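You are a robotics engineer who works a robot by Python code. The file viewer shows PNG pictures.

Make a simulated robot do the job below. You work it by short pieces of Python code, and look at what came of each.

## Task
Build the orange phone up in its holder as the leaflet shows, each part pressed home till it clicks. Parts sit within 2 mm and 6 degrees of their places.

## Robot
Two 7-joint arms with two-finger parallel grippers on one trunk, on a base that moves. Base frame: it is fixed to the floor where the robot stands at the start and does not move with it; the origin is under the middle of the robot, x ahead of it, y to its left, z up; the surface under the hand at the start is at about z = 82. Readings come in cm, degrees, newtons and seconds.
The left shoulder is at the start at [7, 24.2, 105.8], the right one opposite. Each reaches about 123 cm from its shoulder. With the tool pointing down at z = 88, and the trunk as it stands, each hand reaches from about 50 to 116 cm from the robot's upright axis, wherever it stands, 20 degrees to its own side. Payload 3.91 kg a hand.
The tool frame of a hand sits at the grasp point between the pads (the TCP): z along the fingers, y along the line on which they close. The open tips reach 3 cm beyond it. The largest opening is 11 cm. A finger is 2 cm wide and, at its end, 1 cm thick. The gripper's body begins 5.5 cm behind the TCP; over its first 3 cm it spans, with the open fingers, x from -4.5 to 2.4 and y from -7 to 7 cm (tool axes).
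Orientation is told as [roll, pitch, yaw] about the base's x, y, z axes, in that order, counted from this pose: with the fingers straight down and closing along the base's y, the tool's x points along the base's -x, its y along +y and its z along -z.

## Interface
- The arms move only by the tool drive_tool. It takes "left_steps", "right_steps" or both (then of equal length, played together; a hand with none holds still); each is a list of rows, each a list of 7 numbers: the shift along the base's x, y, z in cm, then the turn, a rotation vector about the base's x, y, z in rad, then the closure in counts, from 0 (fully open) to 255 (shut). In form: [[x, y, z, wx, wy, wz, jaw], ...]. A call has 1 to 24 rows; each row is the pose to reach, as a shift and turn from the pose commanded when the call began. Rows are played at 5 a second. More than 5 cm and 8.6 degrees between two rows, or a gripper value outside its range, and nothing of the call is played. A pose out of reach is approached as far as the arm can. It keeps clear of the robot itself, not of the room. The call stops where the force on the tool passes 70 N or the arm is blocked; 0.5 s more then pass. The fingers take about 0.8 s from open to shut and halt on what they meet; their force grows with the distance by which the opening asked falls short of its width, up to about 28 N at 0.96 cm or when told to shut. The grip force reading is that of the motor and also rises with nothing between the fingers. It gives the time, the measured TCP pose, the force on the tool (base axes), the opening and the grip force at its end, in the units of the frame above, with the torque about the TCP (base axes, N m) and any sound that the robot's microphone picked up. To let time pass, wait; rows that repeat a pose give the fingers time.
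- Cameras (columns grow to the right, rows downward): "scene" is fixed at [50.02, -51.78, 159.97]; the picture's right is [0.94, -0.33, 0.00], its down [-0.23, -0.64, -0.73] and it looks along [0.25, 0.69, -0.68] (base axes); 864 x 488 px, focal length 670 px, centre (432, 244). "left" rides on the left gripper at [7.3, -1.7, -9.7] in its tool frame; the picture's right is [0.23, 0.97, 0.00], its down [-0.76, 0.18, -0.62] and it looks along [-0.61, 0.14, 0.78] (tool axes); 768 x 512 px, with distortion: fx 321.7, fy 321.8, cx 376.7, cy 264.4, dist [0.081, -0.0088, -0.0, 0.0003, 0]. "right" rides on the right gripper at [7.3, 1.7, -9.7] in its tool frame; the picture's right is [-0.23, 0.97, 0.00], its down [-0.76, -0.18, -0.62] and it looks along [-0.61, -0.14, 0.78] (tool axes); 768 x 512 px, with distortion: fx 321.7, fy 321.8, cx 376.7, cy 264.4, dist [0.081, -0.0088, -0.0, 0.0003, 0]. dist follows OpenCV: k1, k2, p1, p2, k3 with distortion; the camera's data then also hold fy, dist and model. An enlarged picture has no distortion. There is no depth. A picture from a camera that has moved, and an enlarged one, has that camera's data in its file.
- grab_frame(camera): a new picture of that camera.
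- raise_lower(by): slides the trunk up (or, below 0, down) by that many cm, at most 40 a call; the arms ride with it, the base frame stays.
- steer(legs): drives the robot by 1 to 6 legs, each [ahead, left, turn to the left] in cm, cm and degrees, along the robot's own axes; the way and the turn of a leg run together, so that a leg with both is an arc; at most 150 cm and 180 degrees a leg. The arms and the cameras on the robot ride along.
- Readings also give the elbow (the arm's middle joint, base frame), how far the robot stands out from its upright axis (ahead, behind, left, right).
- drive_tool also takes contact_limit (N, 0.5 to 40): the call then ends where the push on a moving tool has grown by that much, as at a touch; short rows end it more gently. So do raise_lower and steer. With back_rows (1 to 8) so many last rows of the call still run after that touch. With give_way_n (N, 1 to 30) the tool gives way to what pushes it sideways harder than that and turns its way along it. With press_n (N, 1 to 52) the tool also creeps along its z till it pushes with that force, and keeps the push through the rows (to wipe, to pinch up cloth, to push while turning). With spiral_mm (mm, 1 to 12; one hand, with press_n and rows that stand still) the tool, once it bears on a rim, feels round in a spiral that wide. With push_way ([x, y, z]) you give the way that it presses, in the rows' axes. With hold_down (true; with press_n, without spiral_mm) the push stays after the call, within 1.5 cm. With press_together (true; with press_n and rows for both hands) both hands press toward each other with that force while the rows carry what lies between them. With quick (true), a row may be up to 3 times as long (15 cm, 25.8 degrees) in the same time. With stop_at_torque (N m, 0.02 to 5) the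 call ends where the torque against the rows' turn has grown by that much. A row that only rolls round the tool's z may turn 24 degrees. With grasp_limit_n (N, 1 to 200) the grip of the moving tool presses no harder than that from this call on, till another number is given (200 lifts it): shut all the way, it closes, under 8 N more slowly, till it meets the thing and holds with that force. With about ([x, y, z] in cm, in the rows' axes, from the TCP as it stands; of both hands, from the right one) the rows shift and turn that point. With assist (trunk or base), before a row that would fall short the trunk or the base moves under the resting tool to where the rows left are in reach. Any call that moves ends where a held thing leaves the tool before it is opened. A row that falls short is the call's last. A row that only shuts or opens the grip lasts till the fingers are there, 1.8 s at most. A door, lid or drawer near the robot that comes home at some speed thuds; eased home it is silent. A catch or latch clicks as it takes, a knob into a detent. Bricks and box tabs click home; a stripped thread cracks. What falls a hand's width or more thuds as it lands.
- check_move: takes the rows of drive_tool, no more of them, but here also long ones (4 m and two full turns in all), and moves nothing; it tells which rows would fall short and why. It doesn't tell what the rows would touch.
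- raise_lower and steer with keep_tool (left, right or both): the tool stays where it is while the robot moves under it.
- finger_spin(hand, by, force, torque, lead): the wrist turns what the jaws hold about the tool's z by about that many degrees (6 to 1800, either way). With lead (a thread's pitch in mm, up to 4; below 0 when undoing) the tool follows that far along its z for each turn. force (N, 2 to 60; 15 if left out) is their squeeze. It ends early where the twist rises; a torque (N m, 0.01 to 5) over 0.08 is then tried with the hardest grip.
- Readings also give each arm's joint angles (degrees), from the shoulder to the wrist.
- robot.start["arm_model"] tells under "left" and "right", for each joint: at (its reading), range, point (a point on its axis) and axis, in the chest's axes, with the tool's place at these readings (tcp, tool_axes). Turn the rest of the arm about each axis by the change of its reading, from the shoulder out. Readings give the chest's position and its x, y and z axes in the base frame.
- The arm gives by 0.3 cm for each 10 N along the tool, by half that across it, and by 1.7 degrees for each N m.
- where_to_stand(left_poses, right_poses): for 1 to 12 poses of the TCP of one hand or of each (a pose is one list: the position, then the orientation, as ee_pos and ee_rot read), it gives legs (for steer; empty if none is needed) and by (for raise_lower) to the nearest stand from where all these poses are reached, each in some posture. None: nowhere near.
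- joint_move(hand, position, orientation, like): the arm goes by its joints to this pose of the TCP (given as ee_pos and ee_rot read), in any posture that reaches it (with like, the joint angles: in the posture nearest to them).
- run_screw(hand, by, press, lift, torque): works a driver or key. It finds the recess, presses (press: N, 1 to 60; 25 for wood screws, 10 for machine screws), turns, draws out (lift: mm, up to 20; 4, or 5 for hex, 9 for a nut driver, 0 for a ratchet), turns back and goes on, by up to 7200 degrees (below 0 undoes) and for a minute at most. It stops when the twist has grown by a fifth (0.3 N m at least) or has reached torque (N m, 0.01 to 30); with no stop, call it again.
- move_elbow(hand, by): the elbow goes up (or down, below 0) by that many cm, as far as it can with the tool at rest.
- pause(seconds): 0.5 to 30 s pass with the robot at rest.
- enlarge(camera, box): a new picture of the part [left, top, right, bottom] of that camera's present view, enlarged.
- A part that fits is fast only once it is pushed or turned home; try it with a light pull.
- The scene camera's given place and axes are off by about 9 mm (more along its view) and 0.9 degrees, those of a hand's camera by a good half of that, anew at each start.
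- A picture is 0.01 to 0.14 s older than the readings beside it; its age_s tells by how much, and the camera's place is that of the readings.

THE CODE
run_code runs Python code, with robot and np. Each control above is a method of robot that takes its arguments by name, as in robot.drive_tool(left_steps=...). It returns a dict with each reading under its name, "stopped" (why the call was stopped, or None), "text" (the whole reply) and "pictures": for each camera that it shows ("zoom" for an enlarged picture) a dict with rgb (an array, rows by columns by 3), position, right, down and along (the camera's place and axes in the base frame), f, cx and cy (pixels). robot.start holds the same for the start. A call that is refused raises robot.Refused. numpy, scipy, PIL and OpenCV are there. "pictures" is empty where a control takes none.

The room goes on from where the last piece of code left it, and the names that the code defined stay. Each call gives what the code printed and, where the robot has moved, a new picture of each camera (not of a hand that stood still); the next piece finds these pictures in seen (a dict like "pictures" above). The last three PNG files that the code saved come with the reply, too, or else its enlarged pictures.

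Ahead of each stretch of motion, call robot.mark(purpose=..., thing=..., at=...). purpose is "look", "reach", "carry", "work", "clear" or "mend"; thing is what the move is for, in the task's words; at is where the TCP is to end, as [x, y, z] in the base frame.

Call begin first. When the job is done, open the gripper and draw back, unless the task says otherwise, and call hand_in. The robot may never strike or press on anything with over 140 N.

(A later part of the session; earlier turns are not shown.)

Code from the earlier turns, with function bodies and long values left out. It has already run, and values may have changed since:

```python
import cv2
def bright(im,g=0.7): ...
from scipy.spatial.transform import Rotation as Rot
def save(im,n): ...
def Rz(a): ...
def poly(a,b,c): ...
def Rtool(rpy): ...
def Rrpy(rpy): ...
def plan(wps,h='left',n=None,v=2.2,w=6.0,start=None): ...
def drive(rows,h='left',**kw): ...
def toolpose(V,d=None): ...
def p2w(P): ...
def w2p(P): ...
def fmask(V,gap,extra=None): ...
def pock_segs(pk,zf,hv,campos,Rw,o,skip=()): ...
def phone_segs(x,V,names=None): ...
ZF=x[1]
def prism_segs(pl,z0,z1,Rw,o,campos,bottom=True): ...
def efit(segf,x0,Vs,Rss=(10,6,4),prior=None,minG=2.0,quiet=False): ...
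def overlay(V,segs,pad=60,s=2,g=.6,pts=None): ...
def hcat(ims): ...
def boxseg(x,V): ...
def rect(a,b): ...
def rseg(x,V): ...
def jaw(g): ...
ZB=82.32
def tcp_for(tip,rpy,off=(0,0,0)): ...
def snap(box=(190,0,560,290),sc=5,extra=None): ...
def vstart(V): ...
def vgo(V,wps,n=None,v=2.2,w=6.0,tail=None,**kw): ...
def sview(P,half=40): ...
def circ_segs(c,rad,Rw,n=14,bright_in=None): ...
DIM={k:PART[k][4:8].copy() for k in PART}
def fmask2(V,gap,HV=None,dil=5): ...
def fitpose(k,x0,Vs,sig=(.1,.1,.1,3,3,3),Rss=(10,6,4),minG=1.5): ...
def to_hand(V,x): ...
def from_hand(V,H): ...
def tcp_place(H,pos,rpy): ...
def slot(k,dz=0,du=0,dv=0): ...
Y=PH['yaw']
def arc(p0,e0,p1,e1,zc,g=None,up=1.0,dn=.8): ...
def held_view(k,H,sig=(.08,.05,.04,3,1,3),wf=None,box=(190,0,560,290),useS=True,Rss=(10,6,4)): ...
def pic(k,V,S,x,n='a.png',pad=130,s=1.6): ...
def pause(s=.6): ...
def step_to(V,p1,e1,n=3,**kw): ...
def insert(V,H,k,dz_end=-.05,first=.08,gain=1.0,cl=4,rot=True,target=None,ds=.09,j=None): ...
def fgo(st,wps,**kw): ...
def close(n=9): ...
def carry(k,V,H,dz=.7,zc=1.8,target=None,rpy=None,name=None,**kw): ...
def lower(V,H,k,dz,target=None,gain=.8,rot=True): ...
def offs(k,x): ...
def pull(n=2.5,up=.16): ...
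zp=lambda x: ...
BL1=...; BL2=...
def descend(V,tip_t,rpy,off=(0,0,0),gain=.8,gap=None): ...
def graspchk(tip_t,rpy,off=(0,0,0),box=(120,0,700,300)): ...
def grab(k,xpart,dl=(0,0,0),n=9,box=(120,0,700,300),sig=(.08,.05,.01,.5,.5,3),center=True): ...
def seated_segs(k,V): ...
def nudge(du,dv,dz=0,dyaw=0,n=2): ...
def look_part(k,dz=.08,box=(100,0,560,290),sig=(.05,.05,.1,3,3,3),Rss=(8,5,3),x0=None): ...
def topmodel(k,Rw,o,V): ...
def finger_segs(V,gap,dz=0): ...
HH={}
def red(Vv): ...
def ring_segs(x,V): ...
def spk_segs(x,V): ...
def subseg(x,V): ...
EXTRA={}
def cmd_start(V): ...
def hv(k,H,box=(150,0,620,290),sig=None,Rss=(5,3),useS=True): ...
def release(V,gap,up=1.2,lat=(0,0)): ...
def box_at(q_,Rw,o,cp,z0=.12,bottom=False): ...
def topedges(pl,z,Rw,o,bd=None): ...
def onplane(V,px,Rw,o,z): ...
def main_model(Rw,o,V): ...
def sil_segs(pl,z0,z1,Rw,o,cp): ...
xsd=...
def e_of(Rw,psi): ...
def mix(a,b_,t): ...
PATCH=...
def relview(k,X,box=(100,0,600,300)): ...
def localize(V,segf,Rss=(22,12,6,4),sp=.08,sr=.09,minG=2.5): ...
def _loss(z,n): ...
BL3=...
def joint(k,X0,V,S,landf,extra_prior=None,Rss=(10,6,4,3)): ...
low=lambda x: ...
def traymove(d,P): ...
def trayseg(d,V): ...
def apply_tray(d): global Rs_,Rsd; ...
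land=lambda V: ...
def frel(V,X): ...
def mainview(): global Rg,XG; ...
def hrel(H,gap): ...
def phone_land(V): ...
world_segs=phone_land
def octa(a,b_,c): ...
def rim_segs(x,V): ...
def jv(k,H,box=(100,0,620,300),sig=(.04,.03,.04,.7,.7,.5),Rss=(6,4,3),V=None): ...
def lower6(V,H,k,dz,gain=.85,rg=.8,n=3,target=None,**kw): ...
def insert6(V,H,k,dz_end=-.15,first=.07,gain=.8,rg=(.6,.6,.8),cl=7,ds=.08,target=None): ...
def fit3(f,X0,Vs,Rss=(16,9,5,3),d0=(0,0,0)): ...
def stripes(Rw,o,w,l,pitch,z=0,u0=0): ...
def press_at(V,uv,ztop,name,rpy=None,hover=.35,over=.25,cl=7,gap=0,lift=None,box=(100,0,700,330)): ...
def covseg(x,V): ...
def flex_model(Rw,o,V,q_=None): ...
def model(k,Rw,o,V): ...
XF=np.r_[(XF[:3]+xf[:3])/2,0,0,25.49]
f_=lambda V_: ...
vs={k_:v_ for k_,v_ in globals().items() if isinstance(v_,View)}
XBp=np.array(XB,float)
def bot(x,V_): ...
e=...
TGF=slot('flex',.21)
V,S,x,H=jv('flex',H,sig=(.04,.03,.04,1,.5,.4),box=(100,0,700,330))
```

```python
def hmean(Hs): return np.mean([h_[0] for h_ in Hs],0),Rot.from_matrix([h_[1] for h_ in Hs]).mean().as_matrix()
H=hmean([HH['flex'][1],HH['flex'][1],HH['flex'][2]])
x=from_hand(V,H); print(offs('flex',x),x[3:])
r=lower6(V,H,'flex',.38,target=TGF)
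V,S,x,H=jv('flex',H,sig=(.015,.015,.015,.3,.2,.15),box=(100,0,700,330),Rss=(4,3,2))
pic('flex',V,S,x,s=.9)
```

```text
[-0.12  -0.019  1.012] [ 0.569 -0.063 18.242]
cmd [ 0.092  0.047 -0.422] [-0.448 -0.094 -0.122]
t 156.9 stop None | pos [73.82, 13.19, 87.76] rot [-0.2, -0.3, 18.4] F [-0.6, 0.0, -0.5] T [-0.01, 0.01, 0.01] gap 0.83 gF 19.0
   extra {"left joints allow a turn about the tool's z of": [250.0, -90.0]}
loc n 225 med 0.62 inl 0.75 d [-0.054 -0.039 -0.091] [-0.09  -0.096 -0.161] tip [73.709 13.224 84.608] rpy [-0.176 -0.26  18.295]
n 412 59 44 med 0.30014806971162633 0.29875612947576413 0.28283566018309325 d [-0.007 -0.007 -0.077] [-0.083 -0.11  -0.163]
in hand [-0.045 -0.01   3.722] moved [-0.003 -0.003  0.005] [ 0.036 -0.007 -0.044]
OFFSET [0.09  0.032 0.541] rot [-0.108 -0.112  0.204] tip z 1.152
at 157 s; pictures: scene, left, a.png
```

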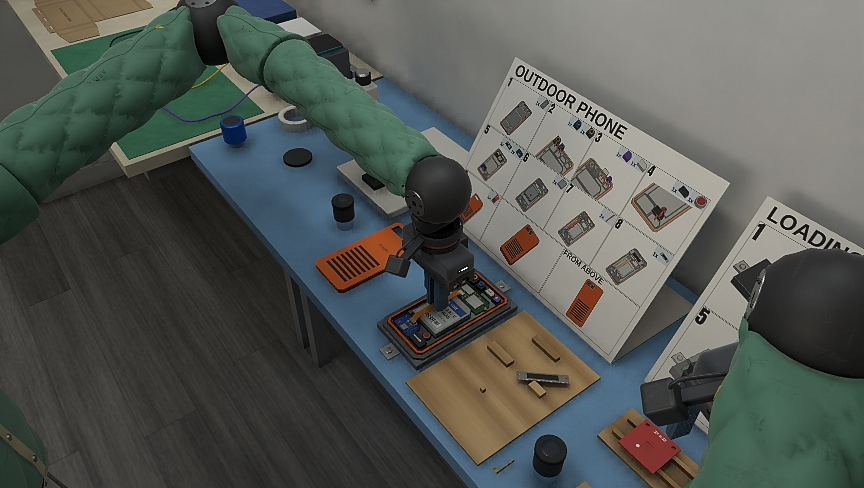

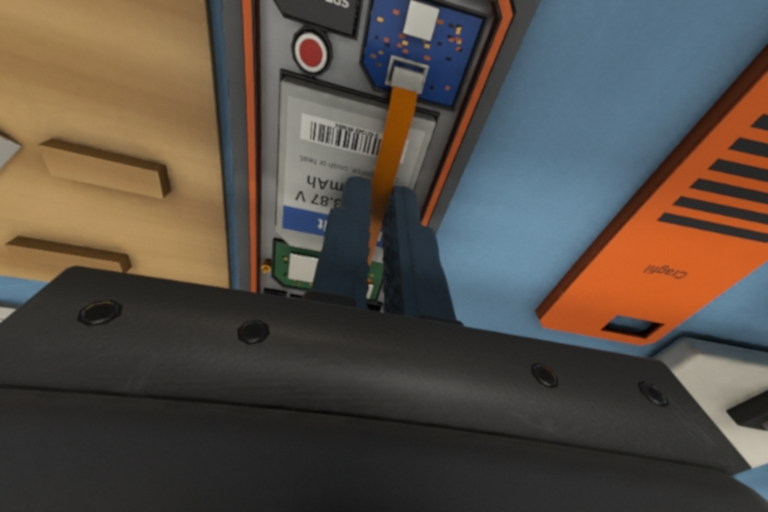

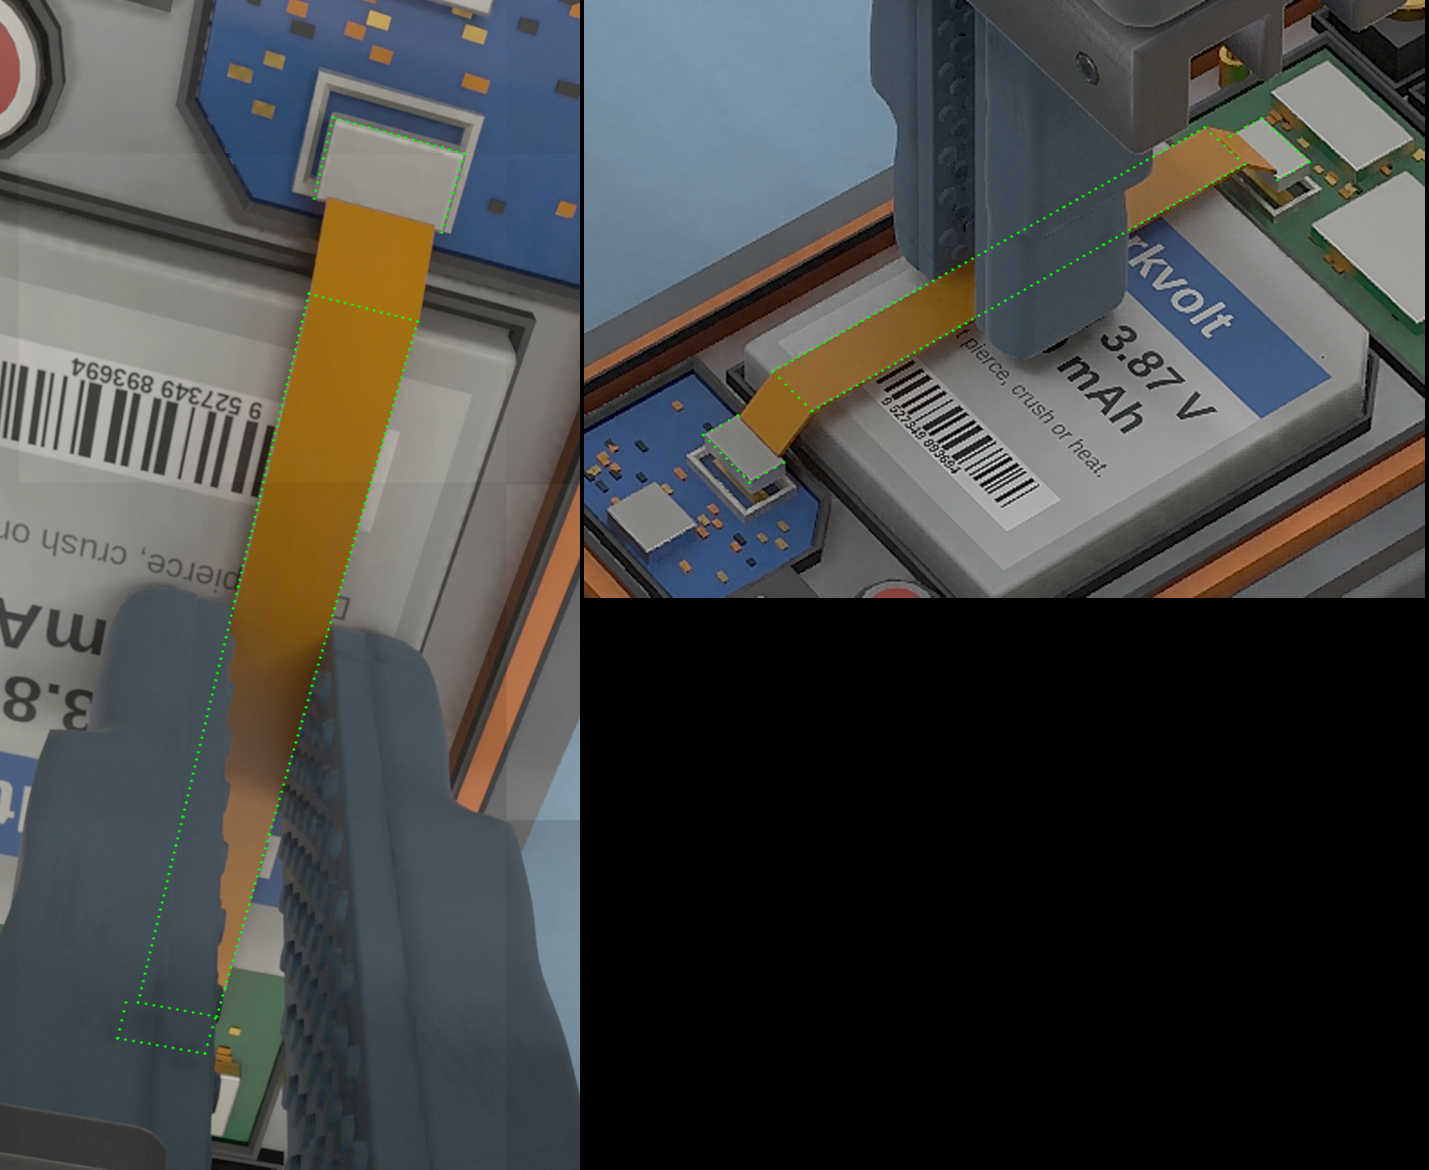

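```python
r=insert6(V,H,'flex',dz_end=.03,first=.04,cl=4,ds=.07,target=TGF)
V,S,x,H=jv('flex',H,sig=(.03,.02,.04,.7,.5,.2),box=(100,0,700,330),Rss=(4,3,2))
pic('flex',V,S,x,s=.9)
```

```text
lat [-0.055 -0.049  0.   ] down -0.30060205770456716 [ 0.041  0.084 -0.164]
t 158.2 stop None | pos [73.72, 13.13, 87.52] rot [-0.1, -0.3, 17.9] F [0.5, -0.2, 1.7] T [-0.04, 0.06, 0.0] gap 0.83 gF 19.4
   extra {"left joints allow a turn about the tool's z of": [250.0, -90.0]}
loc n 236 med 0.65 inl 0.75 d [-0.001 -0.027 -0.116] [-0.056  0.019 -0.093] tip [73.699 13.144 84.413] rpy [-0.09  -0.302 17.802]
n 420 61 43 med 0.2761017422543133 0.18793646311553128 0.3503153006748091 d [ 0.044  0.016 -0.105] [-0.047  0.006 -0.092]
in hand [-0.046 -0.008  3.736] moved [-0.001  0.002  0.014] [ 0.153  0.039 -0.013]
OFFSET [ 0.057 -0.038  0.335] rot [-0.175 -0.102 -0.279] tip z 0.96
at 158 s; pictures: scene, a.png
```

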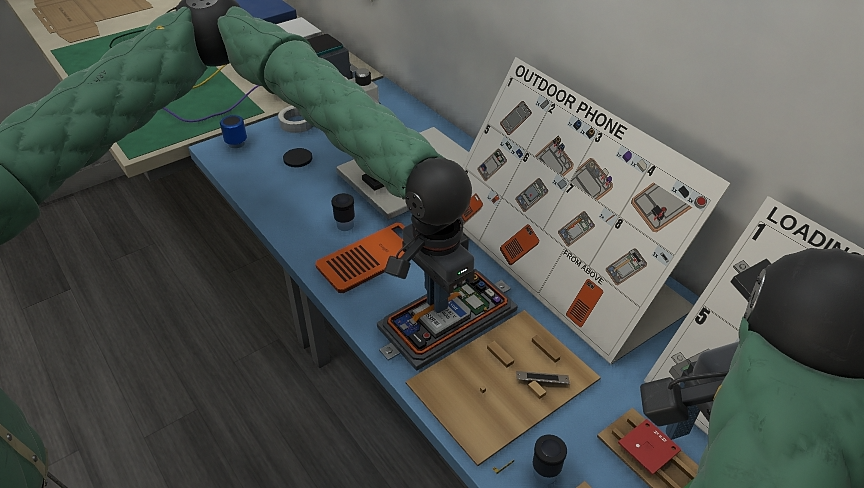

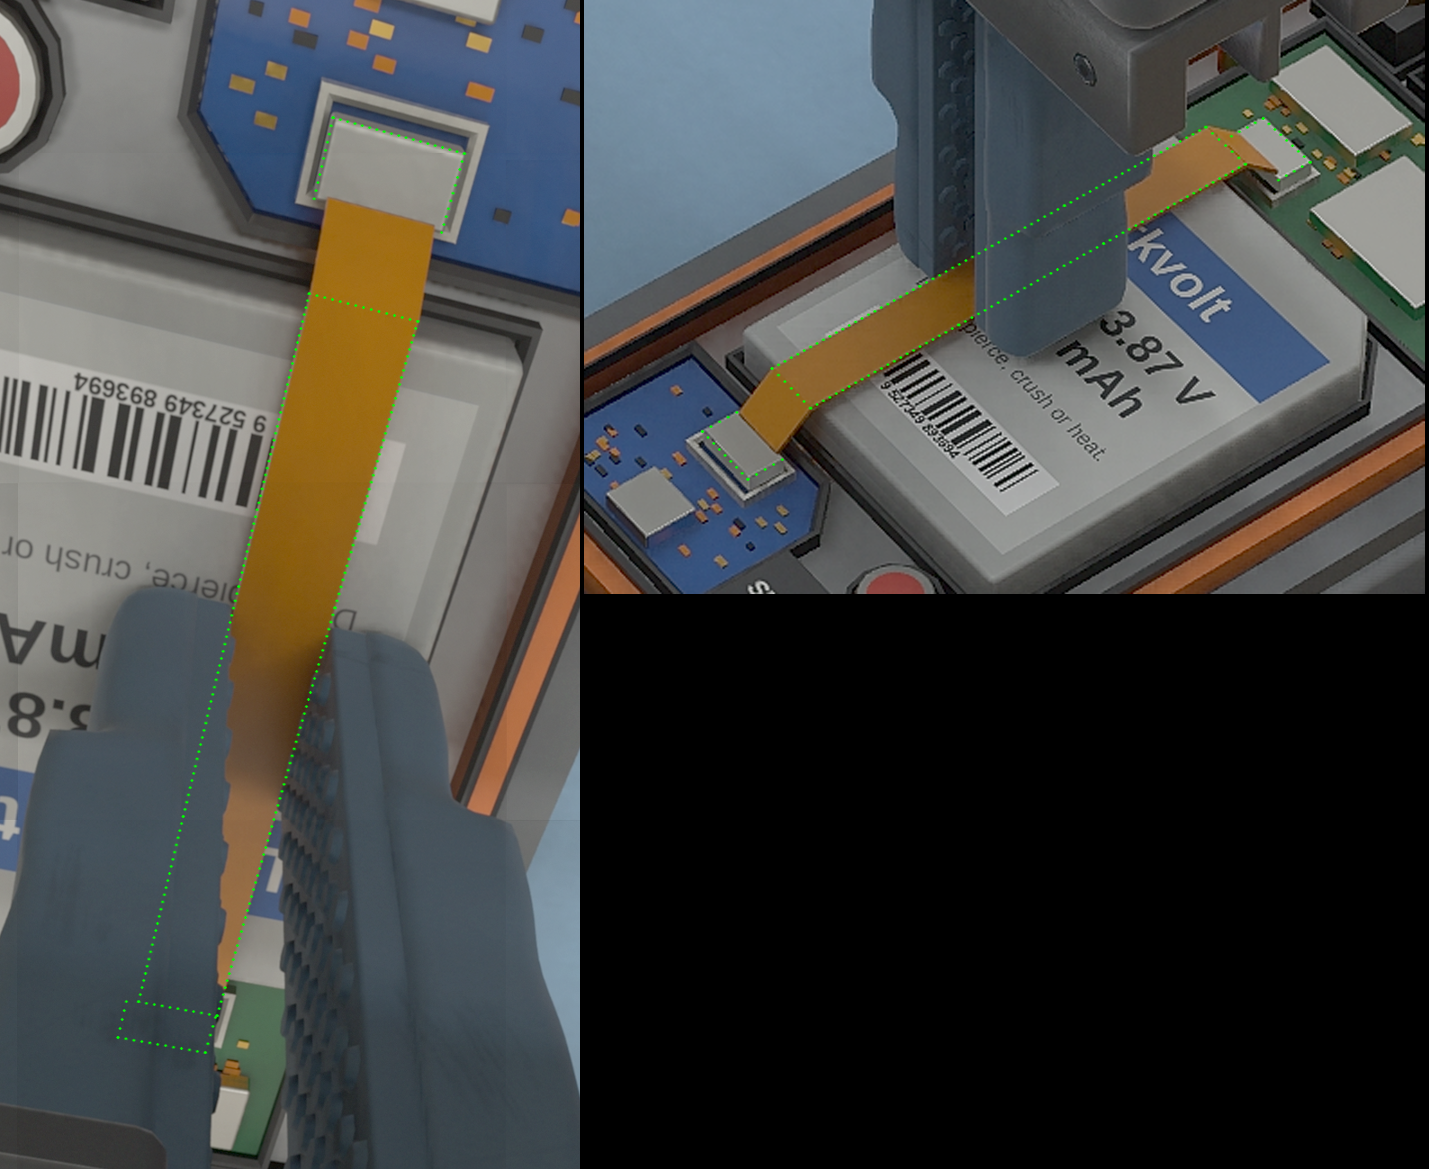

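```python
robot.mark(purpose='work',thing='flex cable',at=tcp_place(H,TGF,[0,0,Y])[0].tolist())
r=nudge(-.06,.035,-.09,.15)
V,S,x,H=jv('flex',H,sig=(.03,.02,.04,.7,.5,.2),box=(100,0,700,330),Rss=(4,3,2))
def two(S,pts,half=40,s=7):
    ims=[]
    for P in pts:
        c=S.proj(P)[0].astype(int); ims.append(cv2.resize(bright(S.img[max(0,c[1]-half):c[1]+half,max(0,c[0]-half):c[0]+half],.7),None,fx=s,fy=s,interpolation=cv2.INTER_CUBIC))
    return ims
SK=[p2w([-10.354,1.4,ZF+.33])[0],p2w([-.934,1.41,ZF+.33])[0]]
save(hcat(two(S,SK,45,6)+two(V,SK[:1],150,1.8)),'a.png')
```

```text
t 159.1 stop None | pos [73.7, 13.35, 87.51] rot [-0.1, -0.4, 18.4] F [1.5, -0.3, 3.4] T [-0.01, -0.02, 0.02] gap 0.82 gF 19.2
   extra {"left joints allow a turn about the tool's z of": [250.0, -90.0]}
loc n 238 med 0.78 inl 0.71 d [-0.039 -0.062 -0.133] [-0.034  0.042 -0.151] tip [73.654 13.173 84.358] rpy [-0.082 -0.245 18.314]
n 426 64 41 med 0.36296633081745633 0.1590850086009714 0.21377369888928005 d [-0.047 -0.089 -0.112] [-0.044  0.042 -0.154]
in hand [-0.041 -0.015  3.677] moved [ 0.006 -0.007 -0.059] [ 0.076  0.147 -0.063]
OFFSET [ 0.014 -0.001  0.338] rot [-0.316  0.051  0.305] tip z 0.905
at 159 s; pictures: scene, a.png
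```

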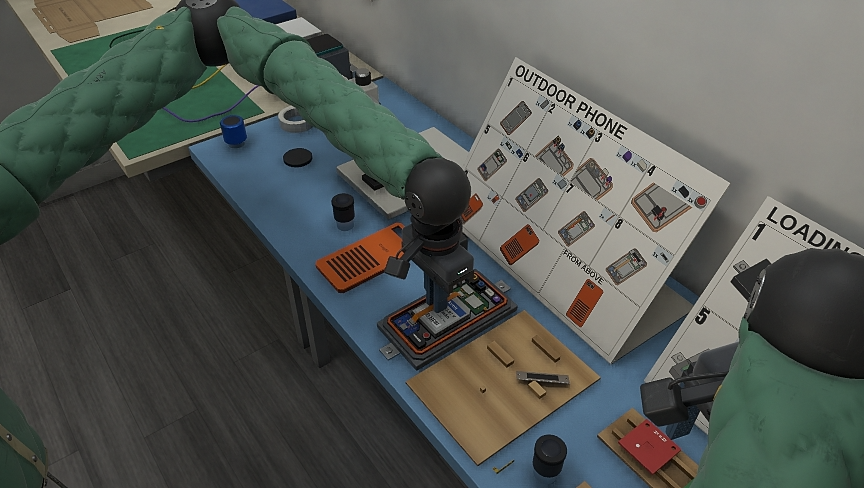

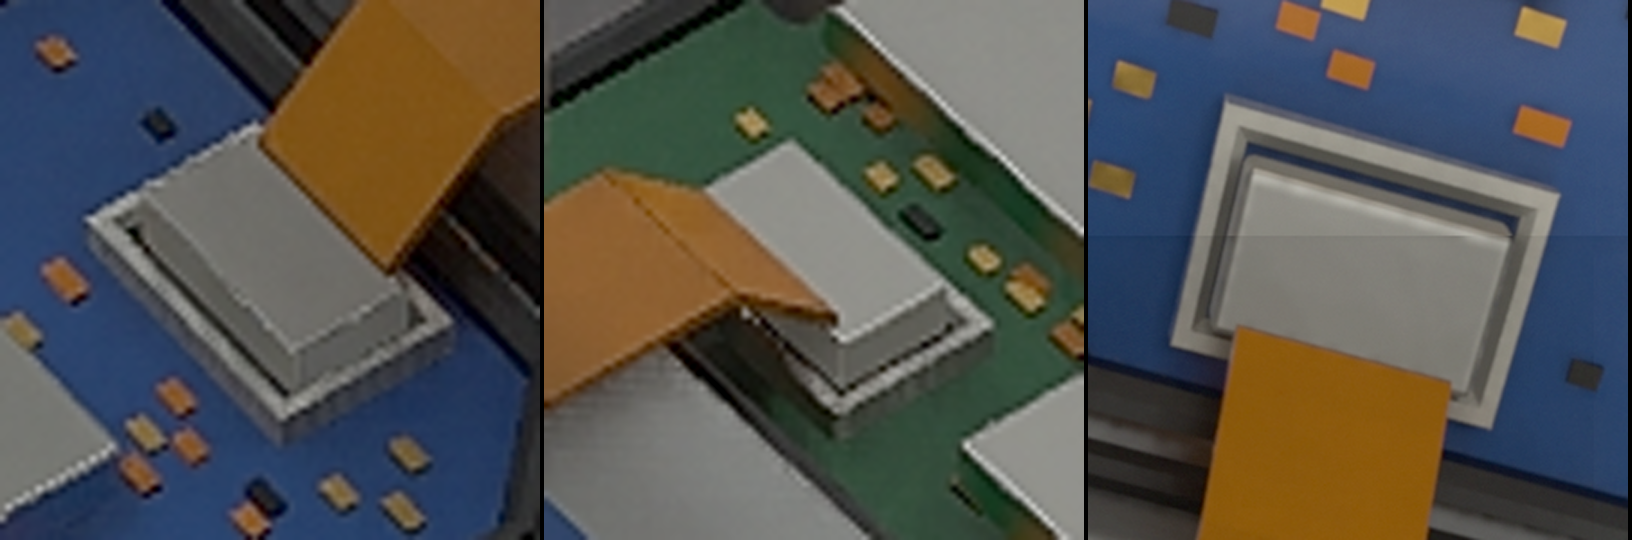

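```python
xfl=x.copy()
robot.mark(purpose='clear',thing='flex cable',at=(toolpose(V)[0]+[0,0,.7]).tolist())
st=release(V,1.6,up=.7)
EXTRA['flex']=lambda V:flex_model(Rrpy(xfl[3:]).as_matrix(),xfl[:3],V)
V=snap((100,0,700,330)); localize(V,world_segs); print(w2p(V.tip)[0]-[0,0,ZF])
S=sview(TGF); fmask2(S,V.gap,V,5)
x=fitpose('flex',xfl,[V,S],sig=(.05,.05,.1,1,1,1),Rss=(5,3,2)); print(offs('flex',x),x[3:])
save(hcat(two(S,SK,45,6)+two(V,SK[:1],150,1.8)),'a.png')
```

```text
t 160.4 stop None | pos [73.66, 13.03, 88.11] rot [0.0, -0.4, 18.4] F [-0.9, 0.3, 0.1] T [-0.01, 0.02, -0.01] gap 1.47 gF 0.2
   extra {"left joints allow a turn about the tool's z of": [250.0, -90.0], 'heard': 'snap'}
   !! heard: snap
loc n 350 med 0.8 inl 0.62 d [-0.016 -0.061  0.021] [-0.003 -0.028  0.044] tip [73.621 13.095 84.92 ] rpy [-0.05  -0.286 18.334]
[-5.705  1.355  1.467]
  n [94, 48] med 0.33 inl 0.81
[0.    0.009 0.272] [ 1.091 -0.198 18.271]
at 160 s; pictures: scene, left, a.png
```

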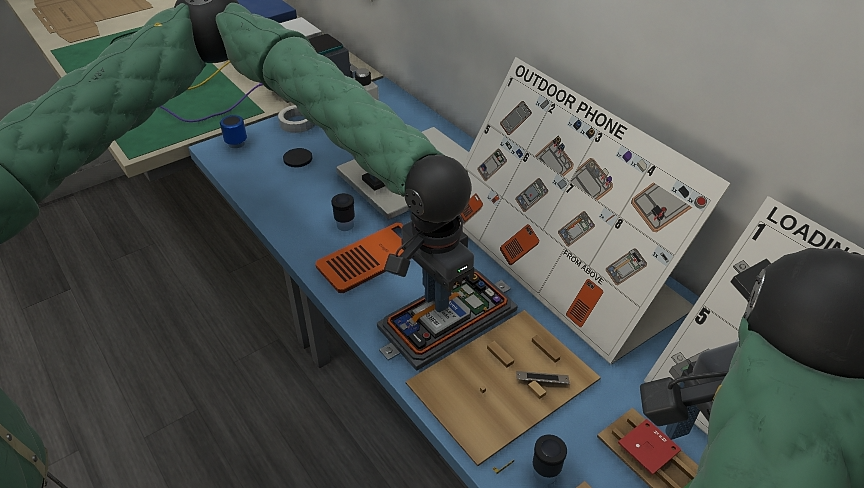

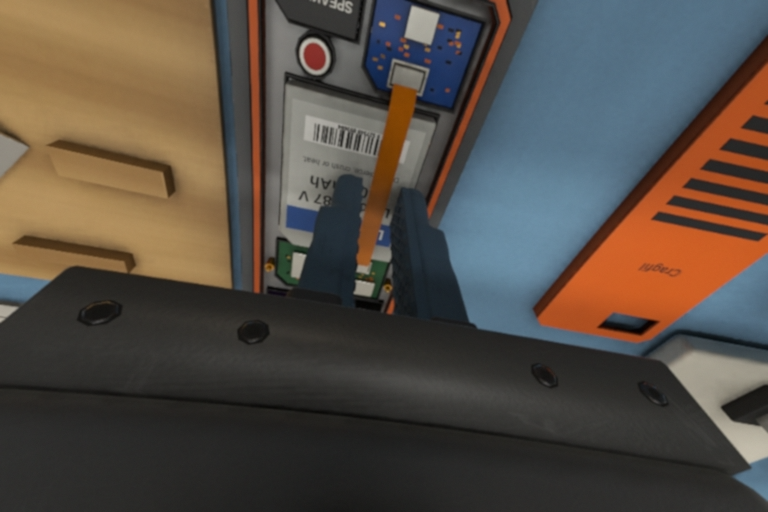

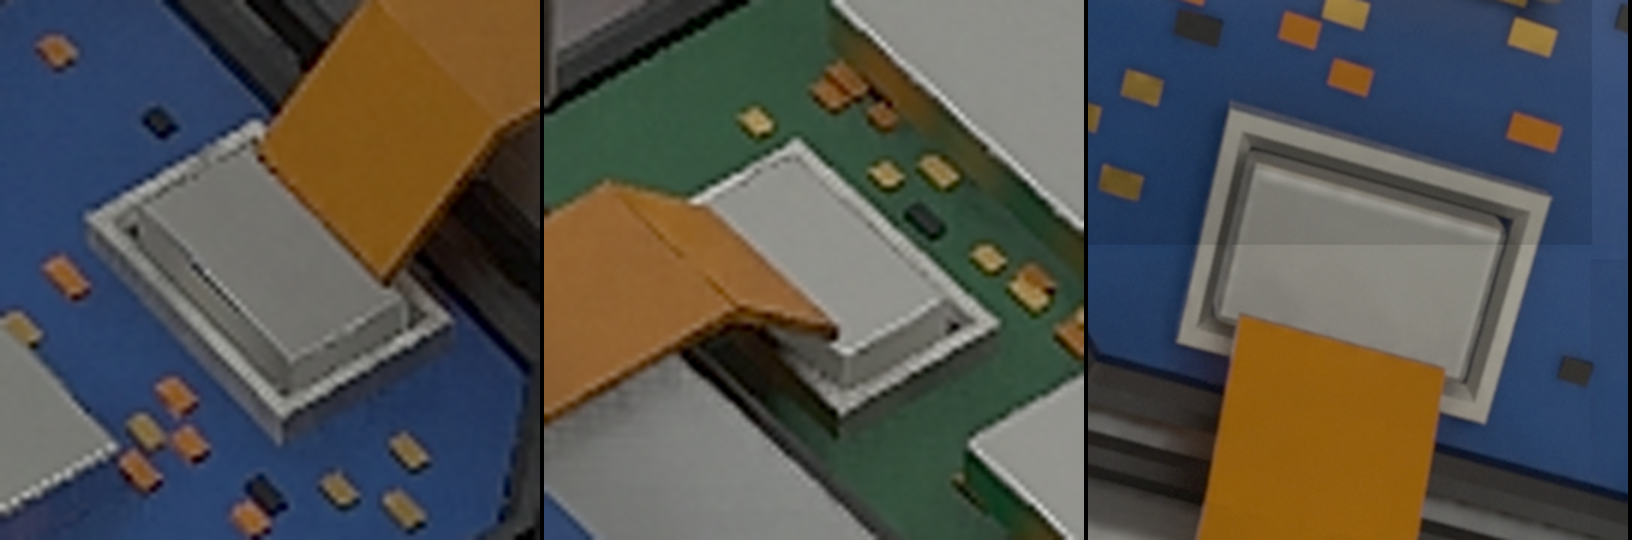

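```python
xfl=np.r_[x[:3],0,0,x[5]]
p0,e0=vstart(V)
robot.mark(purpose='work',thing='flex cable',at=(p0-[0,0,.38]).tolist())
d=Rz(Y)@[.04,.04,0]
rows=[[float(d[0]),float(d[1]),0,0,0,0,255.]]+[[float(d[0]),float(d[1]),float(z),0,0,0,255.] for z in (-.04,-.1,-.2,-.3,-.38,-.46,-.54)]
r=drive(rows,contact_limit=5)
V=snap((100,0,700,330)); localize(V,world_segs); print(w2p(V.tip)[0]-[0,0,ZF])
S=sview(TGF); fmask2(S,V.gap,V,5)
x=fitpose('flex',xfl,[V,S],sig=(.05,.05,.1,1,1,1),Rss=(5,3,2)); print(offs('flex',x),x[3:])
save(hcat(two(S,SK,45,6)+two(V,SK[:1],150,1.8)),'a.png')
```

```text
t 163.2 stop None | pos [73.67, 13.09, 87.72] rot [0.1, -0.1, 18.4] F [0.1, 0.6, 1.4] T [0.03, -0.02, 0.02] gap 0.03 gF 0.1
   extra {"left joints allow a turn about the tool's z of": [250.0, -90.0]}
loc n 309 med 0.69 inl 0.75 d [-0.055  0.017 -0.114] [-0.164 -0.05  -0.056] tip [73.712 13.173 84.472] rpy [ 0.13  -0.109 18.285]
[-5.594  1.4    1.02 ]
  n [57, 45] med 0.31 inl 0.87
[ 0.012 -0.012  0.266] [ 0.523 -1.01  17.898]
at 163 s; pictures: scene, left, a.png
```

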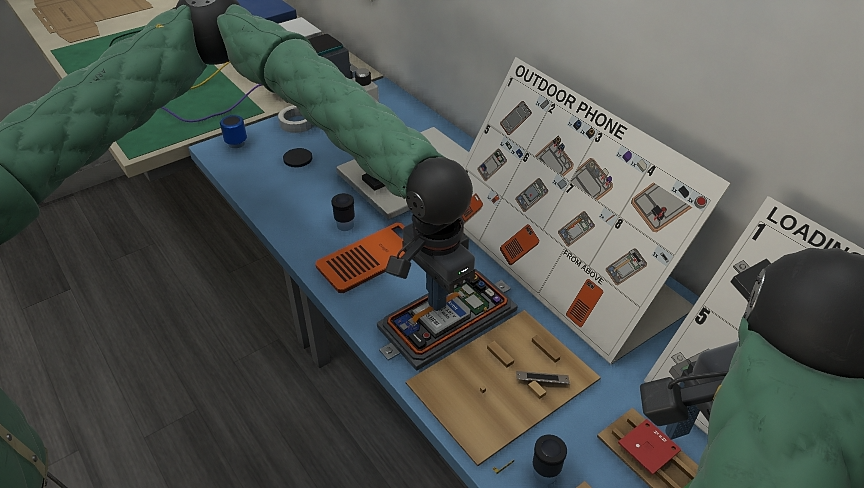

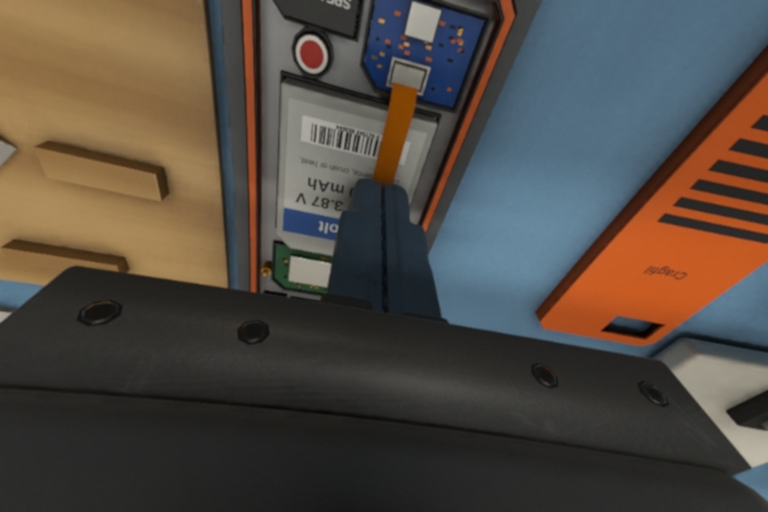

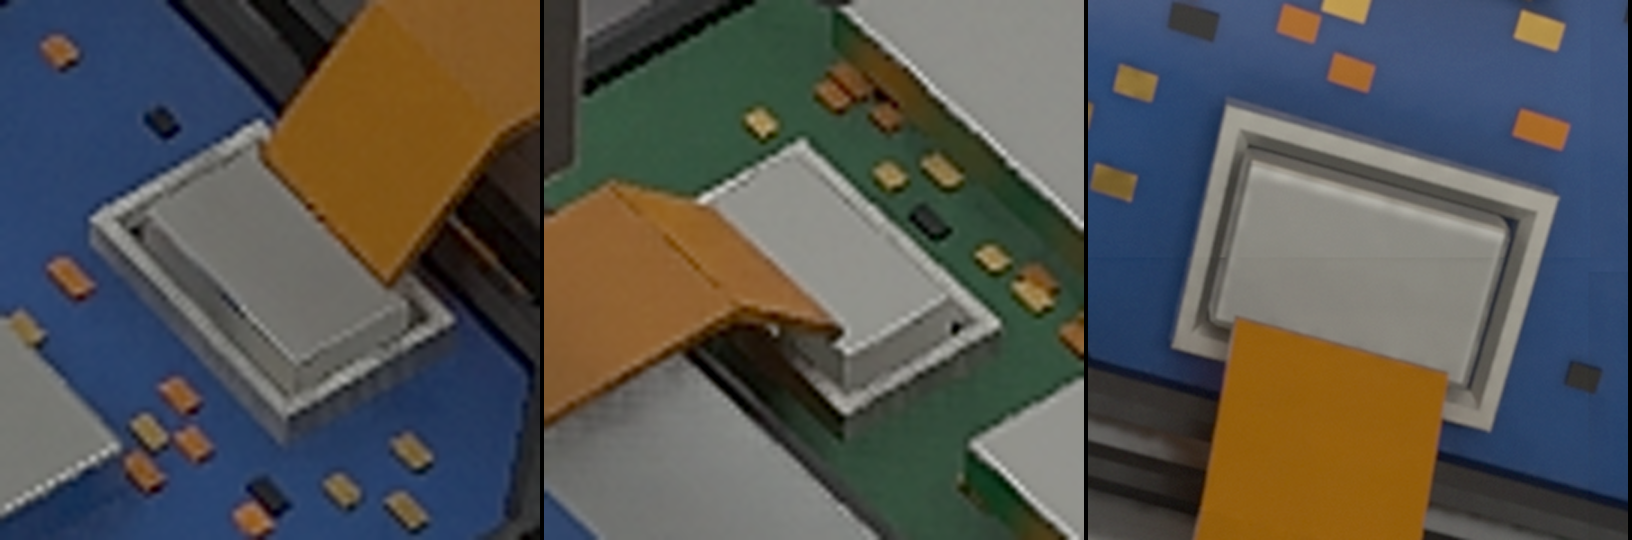

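```python
r=nudge(0,0,-.13)
V=snap((100,0,700,330)); localize(V,world_segs); print(w2p(V.tip)[0]-[0,0,ZF])
S=sview(TGF); fmask2(S,V.gap,V,5)
x=fitpose('flex',xfl,[V,S],sig=(.05,.05,.1,1,.3,1),Rss=(3,2)); print(offs('flex',x),x[3:])
save(hcat(two(S,SK,45,6)+two(V,SK[:1],150,1.8)),'a.png')
Ss=sview(xsd[:3]); print(xsd)
save(overlay(Ss,model('shield',Rrpy(xsd[3:6]).as_matrix(),xsd[:3],Ss),100,2.5),'b.png')
```

```text
t 163.7 stop None | pos [73.67, 13.08, 87.71] rot [0.1, -0.2, 18.4] F [-0.1, 1.7, 2.7] T [0.01, 0.03, 0.01] gap 0.03 gF 0.0
   extra {"left joints allow a turn about the tool's z of": [250.0, -90.0]}
loc n 313 med 0.75 inl 0.74 d [-0.054  0.009 -0.11 ] [-0.164 -0.049 -0.058] tip [73.713 13.17  84.467] rpy [ 0.145 -0.163 18.276]
[-5.594  1.397  1.014]
  n [59, 46] med 0.31 inl 0.84
[ 0.008 -0.022  0.275] [ 0.214 -0.782 17.86 ]
[83.725 -3.216 82.882  0.372 24.621 65.88   2.191  7.398  0.011]
at 164 s; pictures: scene, a.png, b.png
```

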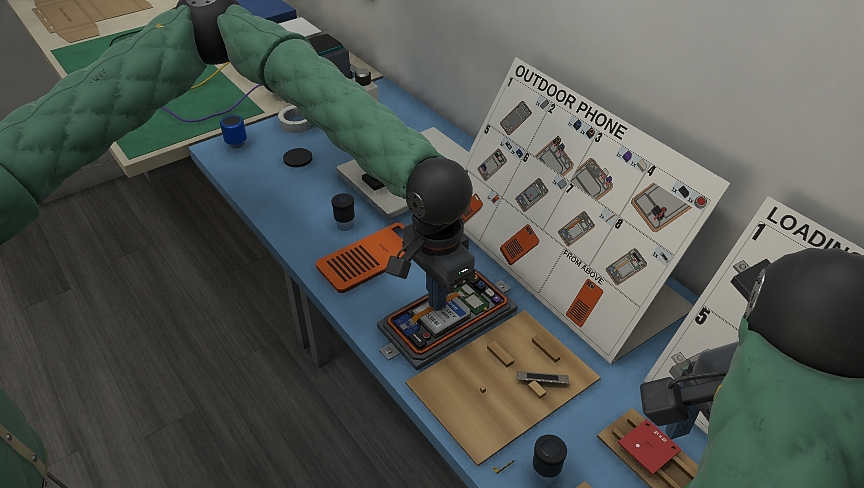

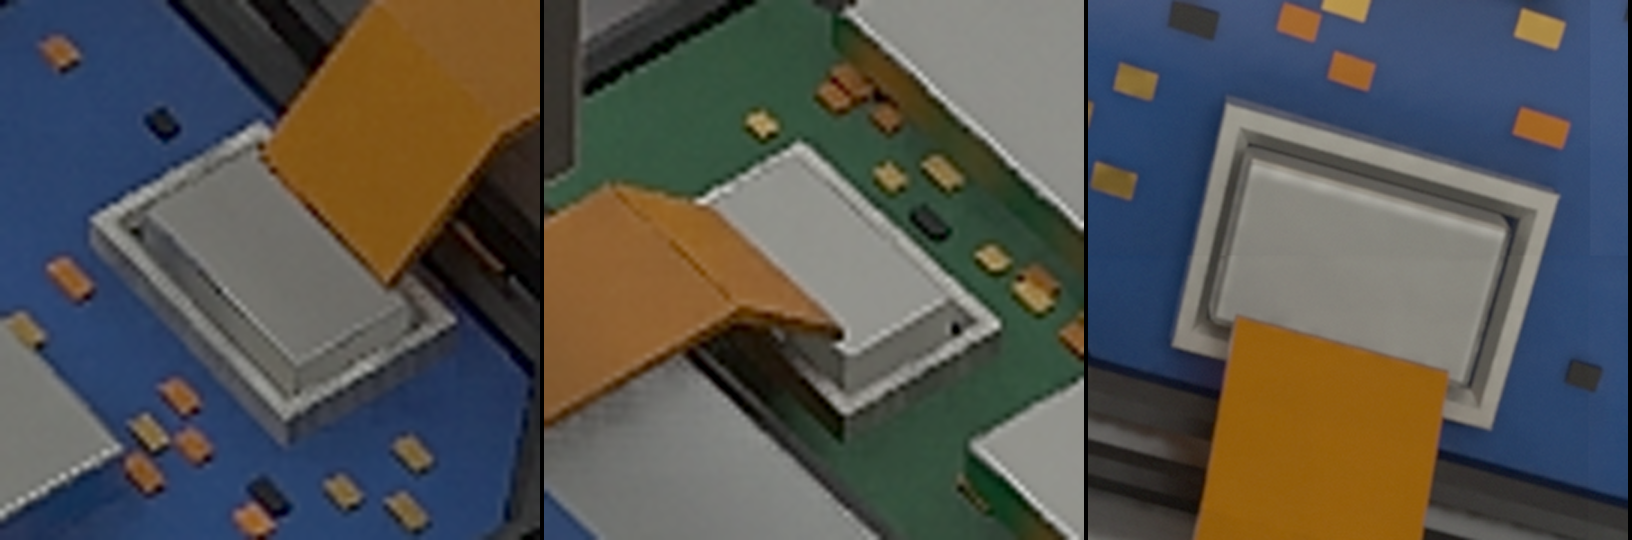

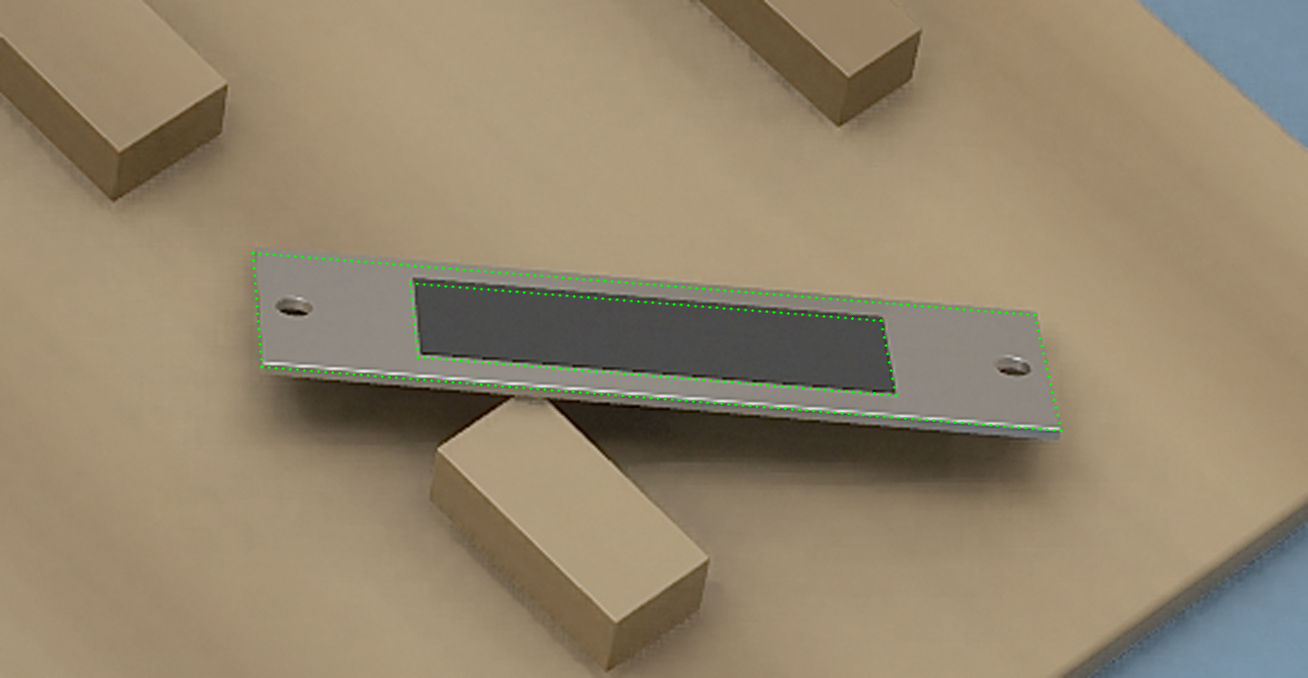

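```python
xfl=np.r_[slot('flex',.255),0,0,Y]
xs=fitpose('shield',xsd[:6],[Ss],sig=(.2,.2,.01,.2,1,2),Rss=(5,3,2)); print(xs)
print(BL1,BL2,BL3,PATCH)
Rs_=Rrpy(xs[3:]).as_matrix()
GU,GD=-.5,.16
tipS=xs[:3]+Rs_@[GU,0,-GD]; rpyS=xs[3:].copy()
def fbox(tip,rpy,gap):
    Rt=Rtool(rpy); out=[]
    for sg in (-1,1):
        P=np.array([[-1,sg*gap/2,0],[1,sg*gap/2,0],[1,sg*(gap/2+1.05),0],[-1,sg*(gap/2+1.05),0]])@Rt.T+tip
        out+=[(P[i],P[(i+1)%4],None) for i in range(4)]
    return out
fb=fbox(tipS,rpyS,8.2); print(np.array([s_[0] for s_ in fb])-[0,0,ZB])
save(overlay(Ss,model('shield',Rs_,xs[:3],Ss)+fb+[(np.r_[a[:2],ZB],np.r_[b[:2],ZB],None) for a,b,_ in fb],130,2),'b.png')
p0,e0=cmd_start(V); p1=tcp_for(tipS+Rs_[:,2]*1.3,rpyS)
wS=[(p0+[0,0,.8],e0,None),(mix(p0,p1,.1)*[1,1,0]+[0,0,p0[2]+1.6],mix(e0,rpyS,.1),2.5),(mix(p0,p1,.5)*[1,1,0]+[0,0,p0[2]+2],mix(e0,rpyS,.6),8.3),(p1+Rs_[:,2]*1.8+[0,0,.2],mix(e0,rpyS,.96),8.3),(p1+Rs_[:,2]*.8,rpyS,8.3),(p1,rpyS,8.3)]
rows=plan(wS,v=1.8,w=6,start=(p0,e0)); print(len(rows),robot.check_move(left_steps=rows)['text'])
```

```text
n [70] med 0.1 inl 1.0
[83.756 -3.189 82.882  0.388 23.453 65.615]
[79.777  2.568 82.32  17.782  1.392  4.387  0.803] [86.471  1.343 82.319 17.616  0.99   4.991  0.801] [82.075 -4.803 82.32  17.733  1.297  2.41   0.8  ] [0.002 0.008 1.418 4.44  0.018]
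[[87.648 -4.531  0.19 ]
 [86.89  -6.203  0.986]
 [87.845 -6.639  0.98 ]
 [88.603 -4.968  0.184]
 [80.188 -1.126  0.241]
 [79.431 -2.797  1.037]
 [78.476 -2.361  1.044]
 [79.233 -0.69   0.248]]
14 every row is in reach
at 164 s; pictures: scene, b.png
```

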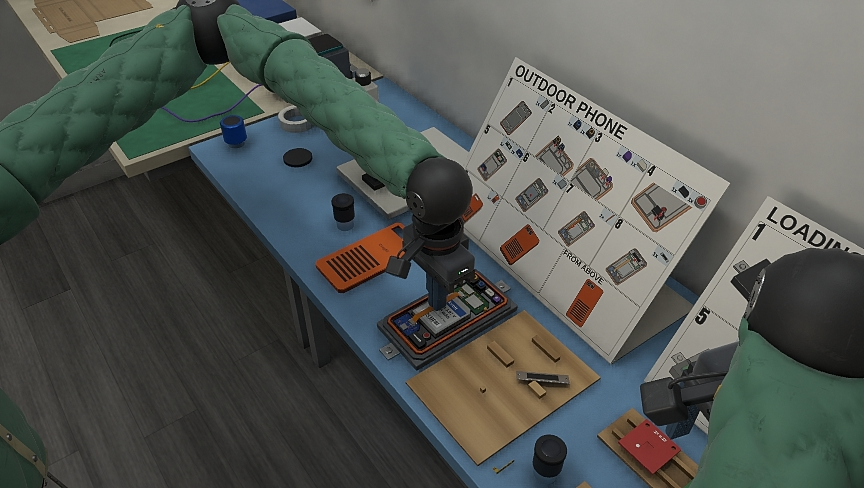

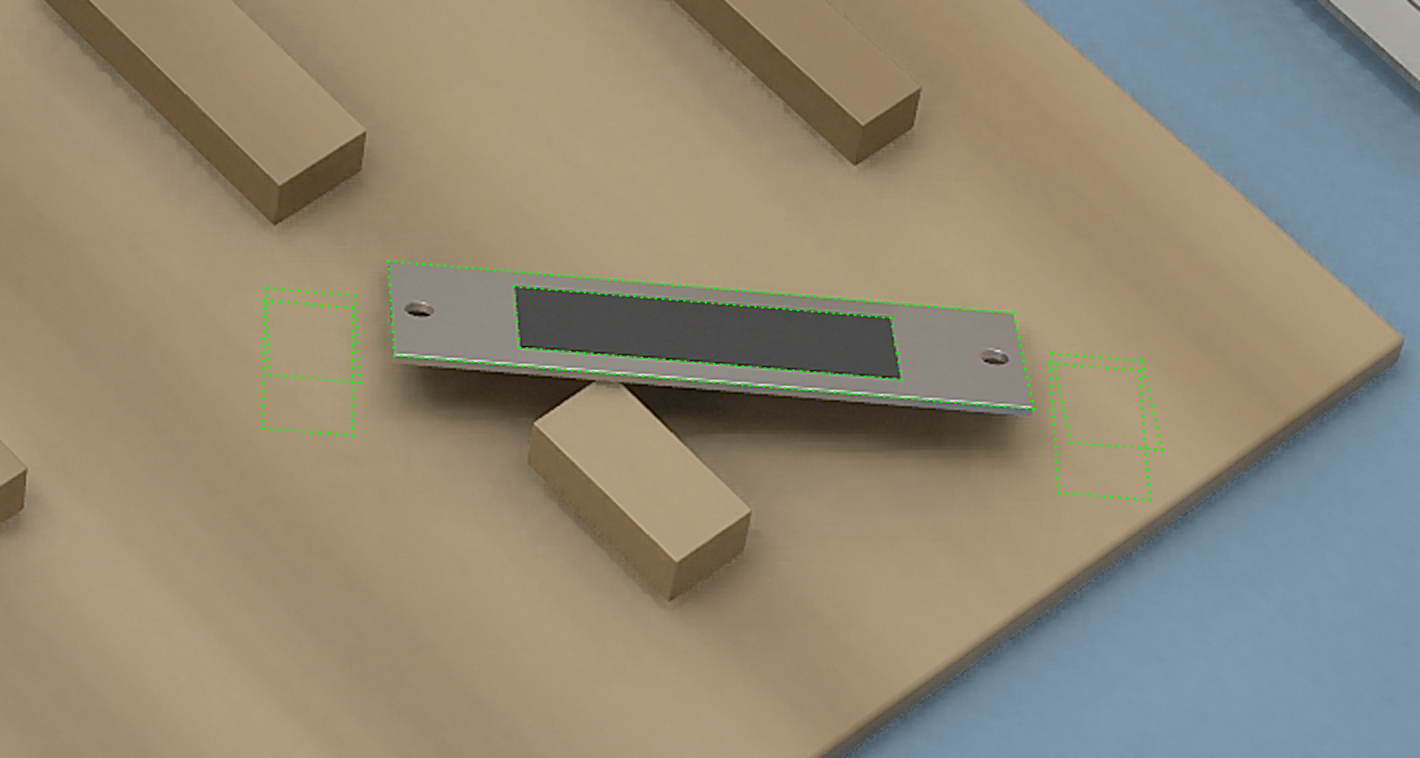

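```python
GU=-.6; xs[3]=.15; Rs_=Rrpy(xs[3:]).as_matrix()
tipS=xs[:3]+Rs_@[GU,0,-GD]; rpyS=xs[3:].copy()
robot.mark(purpose='reach',thing='metal shield',at=tcp_for(tipS,rpyS).tolist())
p0,e0=cmd_start(V); p1=tcp_for(tipS+Rs_[:,2]*1.1,rpyS)
wS=[(p0+[0,0,.8],e0,None),(mix(p0,p1,.1)*[1,1,0]+[0,0,p0[2]+1.6],mix(e0,rpyS,.1),2.5),(mix(p0,p1,.5)*[1,1,0]+[0,0,p0[2]+2],mix(e0,rpyS,.6),8.3),(p1+Rs_[:,2]*1.8+[0,0,.2],mix(e0,rpyS,.96),8.3),(p1+Rs_[:,2]*.8,rpyS,8.3),(p1,rpyS,8.3)]
r=fgo((p0,e0),wS,v=1.8,w=6)
BLs=[efit(rseg,b_,[Ss],(6,4,3),prior=lambda x,b_=b_:np.repeat((x-b_)/[.2,.2,.002,1,.1,.05,.005],4)) for b_ in (BL1,BL2,BL3)]; print(BLs)
V=snap((100,0,740,330))
tray_land=lambda V_:sum([rseg(b_,V_) for b_ in BLs],[])+world_segs(V_)
sg=localize(V,lambda V_:tray_land(V_)+model('shield',Rs_,xs[:3],V_))
save(overlay(V,sg,10,.5),'a.png')
```

```text
t 166.9 stop None | pos [84.17, -2.14, 86.86] rot [0.1, 23.2, 65.5] F [0.3, 0.2, 0.2] T [-0.01, 0.03, -0.02] gap 8.06 gF 0.0
   extra {"left joints allow a turn about the tool's z of": [290.0, -80.0]}
  n [62] med 0.08 inl 0.96
  n [44] med 0.1 inl 0.97
  n [34] med 0.09 inl 0.95
[array([79.771,  2.568, 82.32 , 17.786,  1.385,  4.39 ,  0.802]), array([86.482,  1.341, 82.319, 17.714,  0.992,  4.996,  0.8  ]), array([82.073, -4.802, 82.32 , 17.644,  1.307,  2.404,  0.8  ])]
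loc n 155 med 0.47 inl 0.91 d [-0.044 -0.018  0.006] [-0.044 -0.037  0.044] tip [83.598 -3.308 83.93 ] rpy [ 0.042 23.307 65.444]
at 167 s; pictures: scene, left, a.png
```

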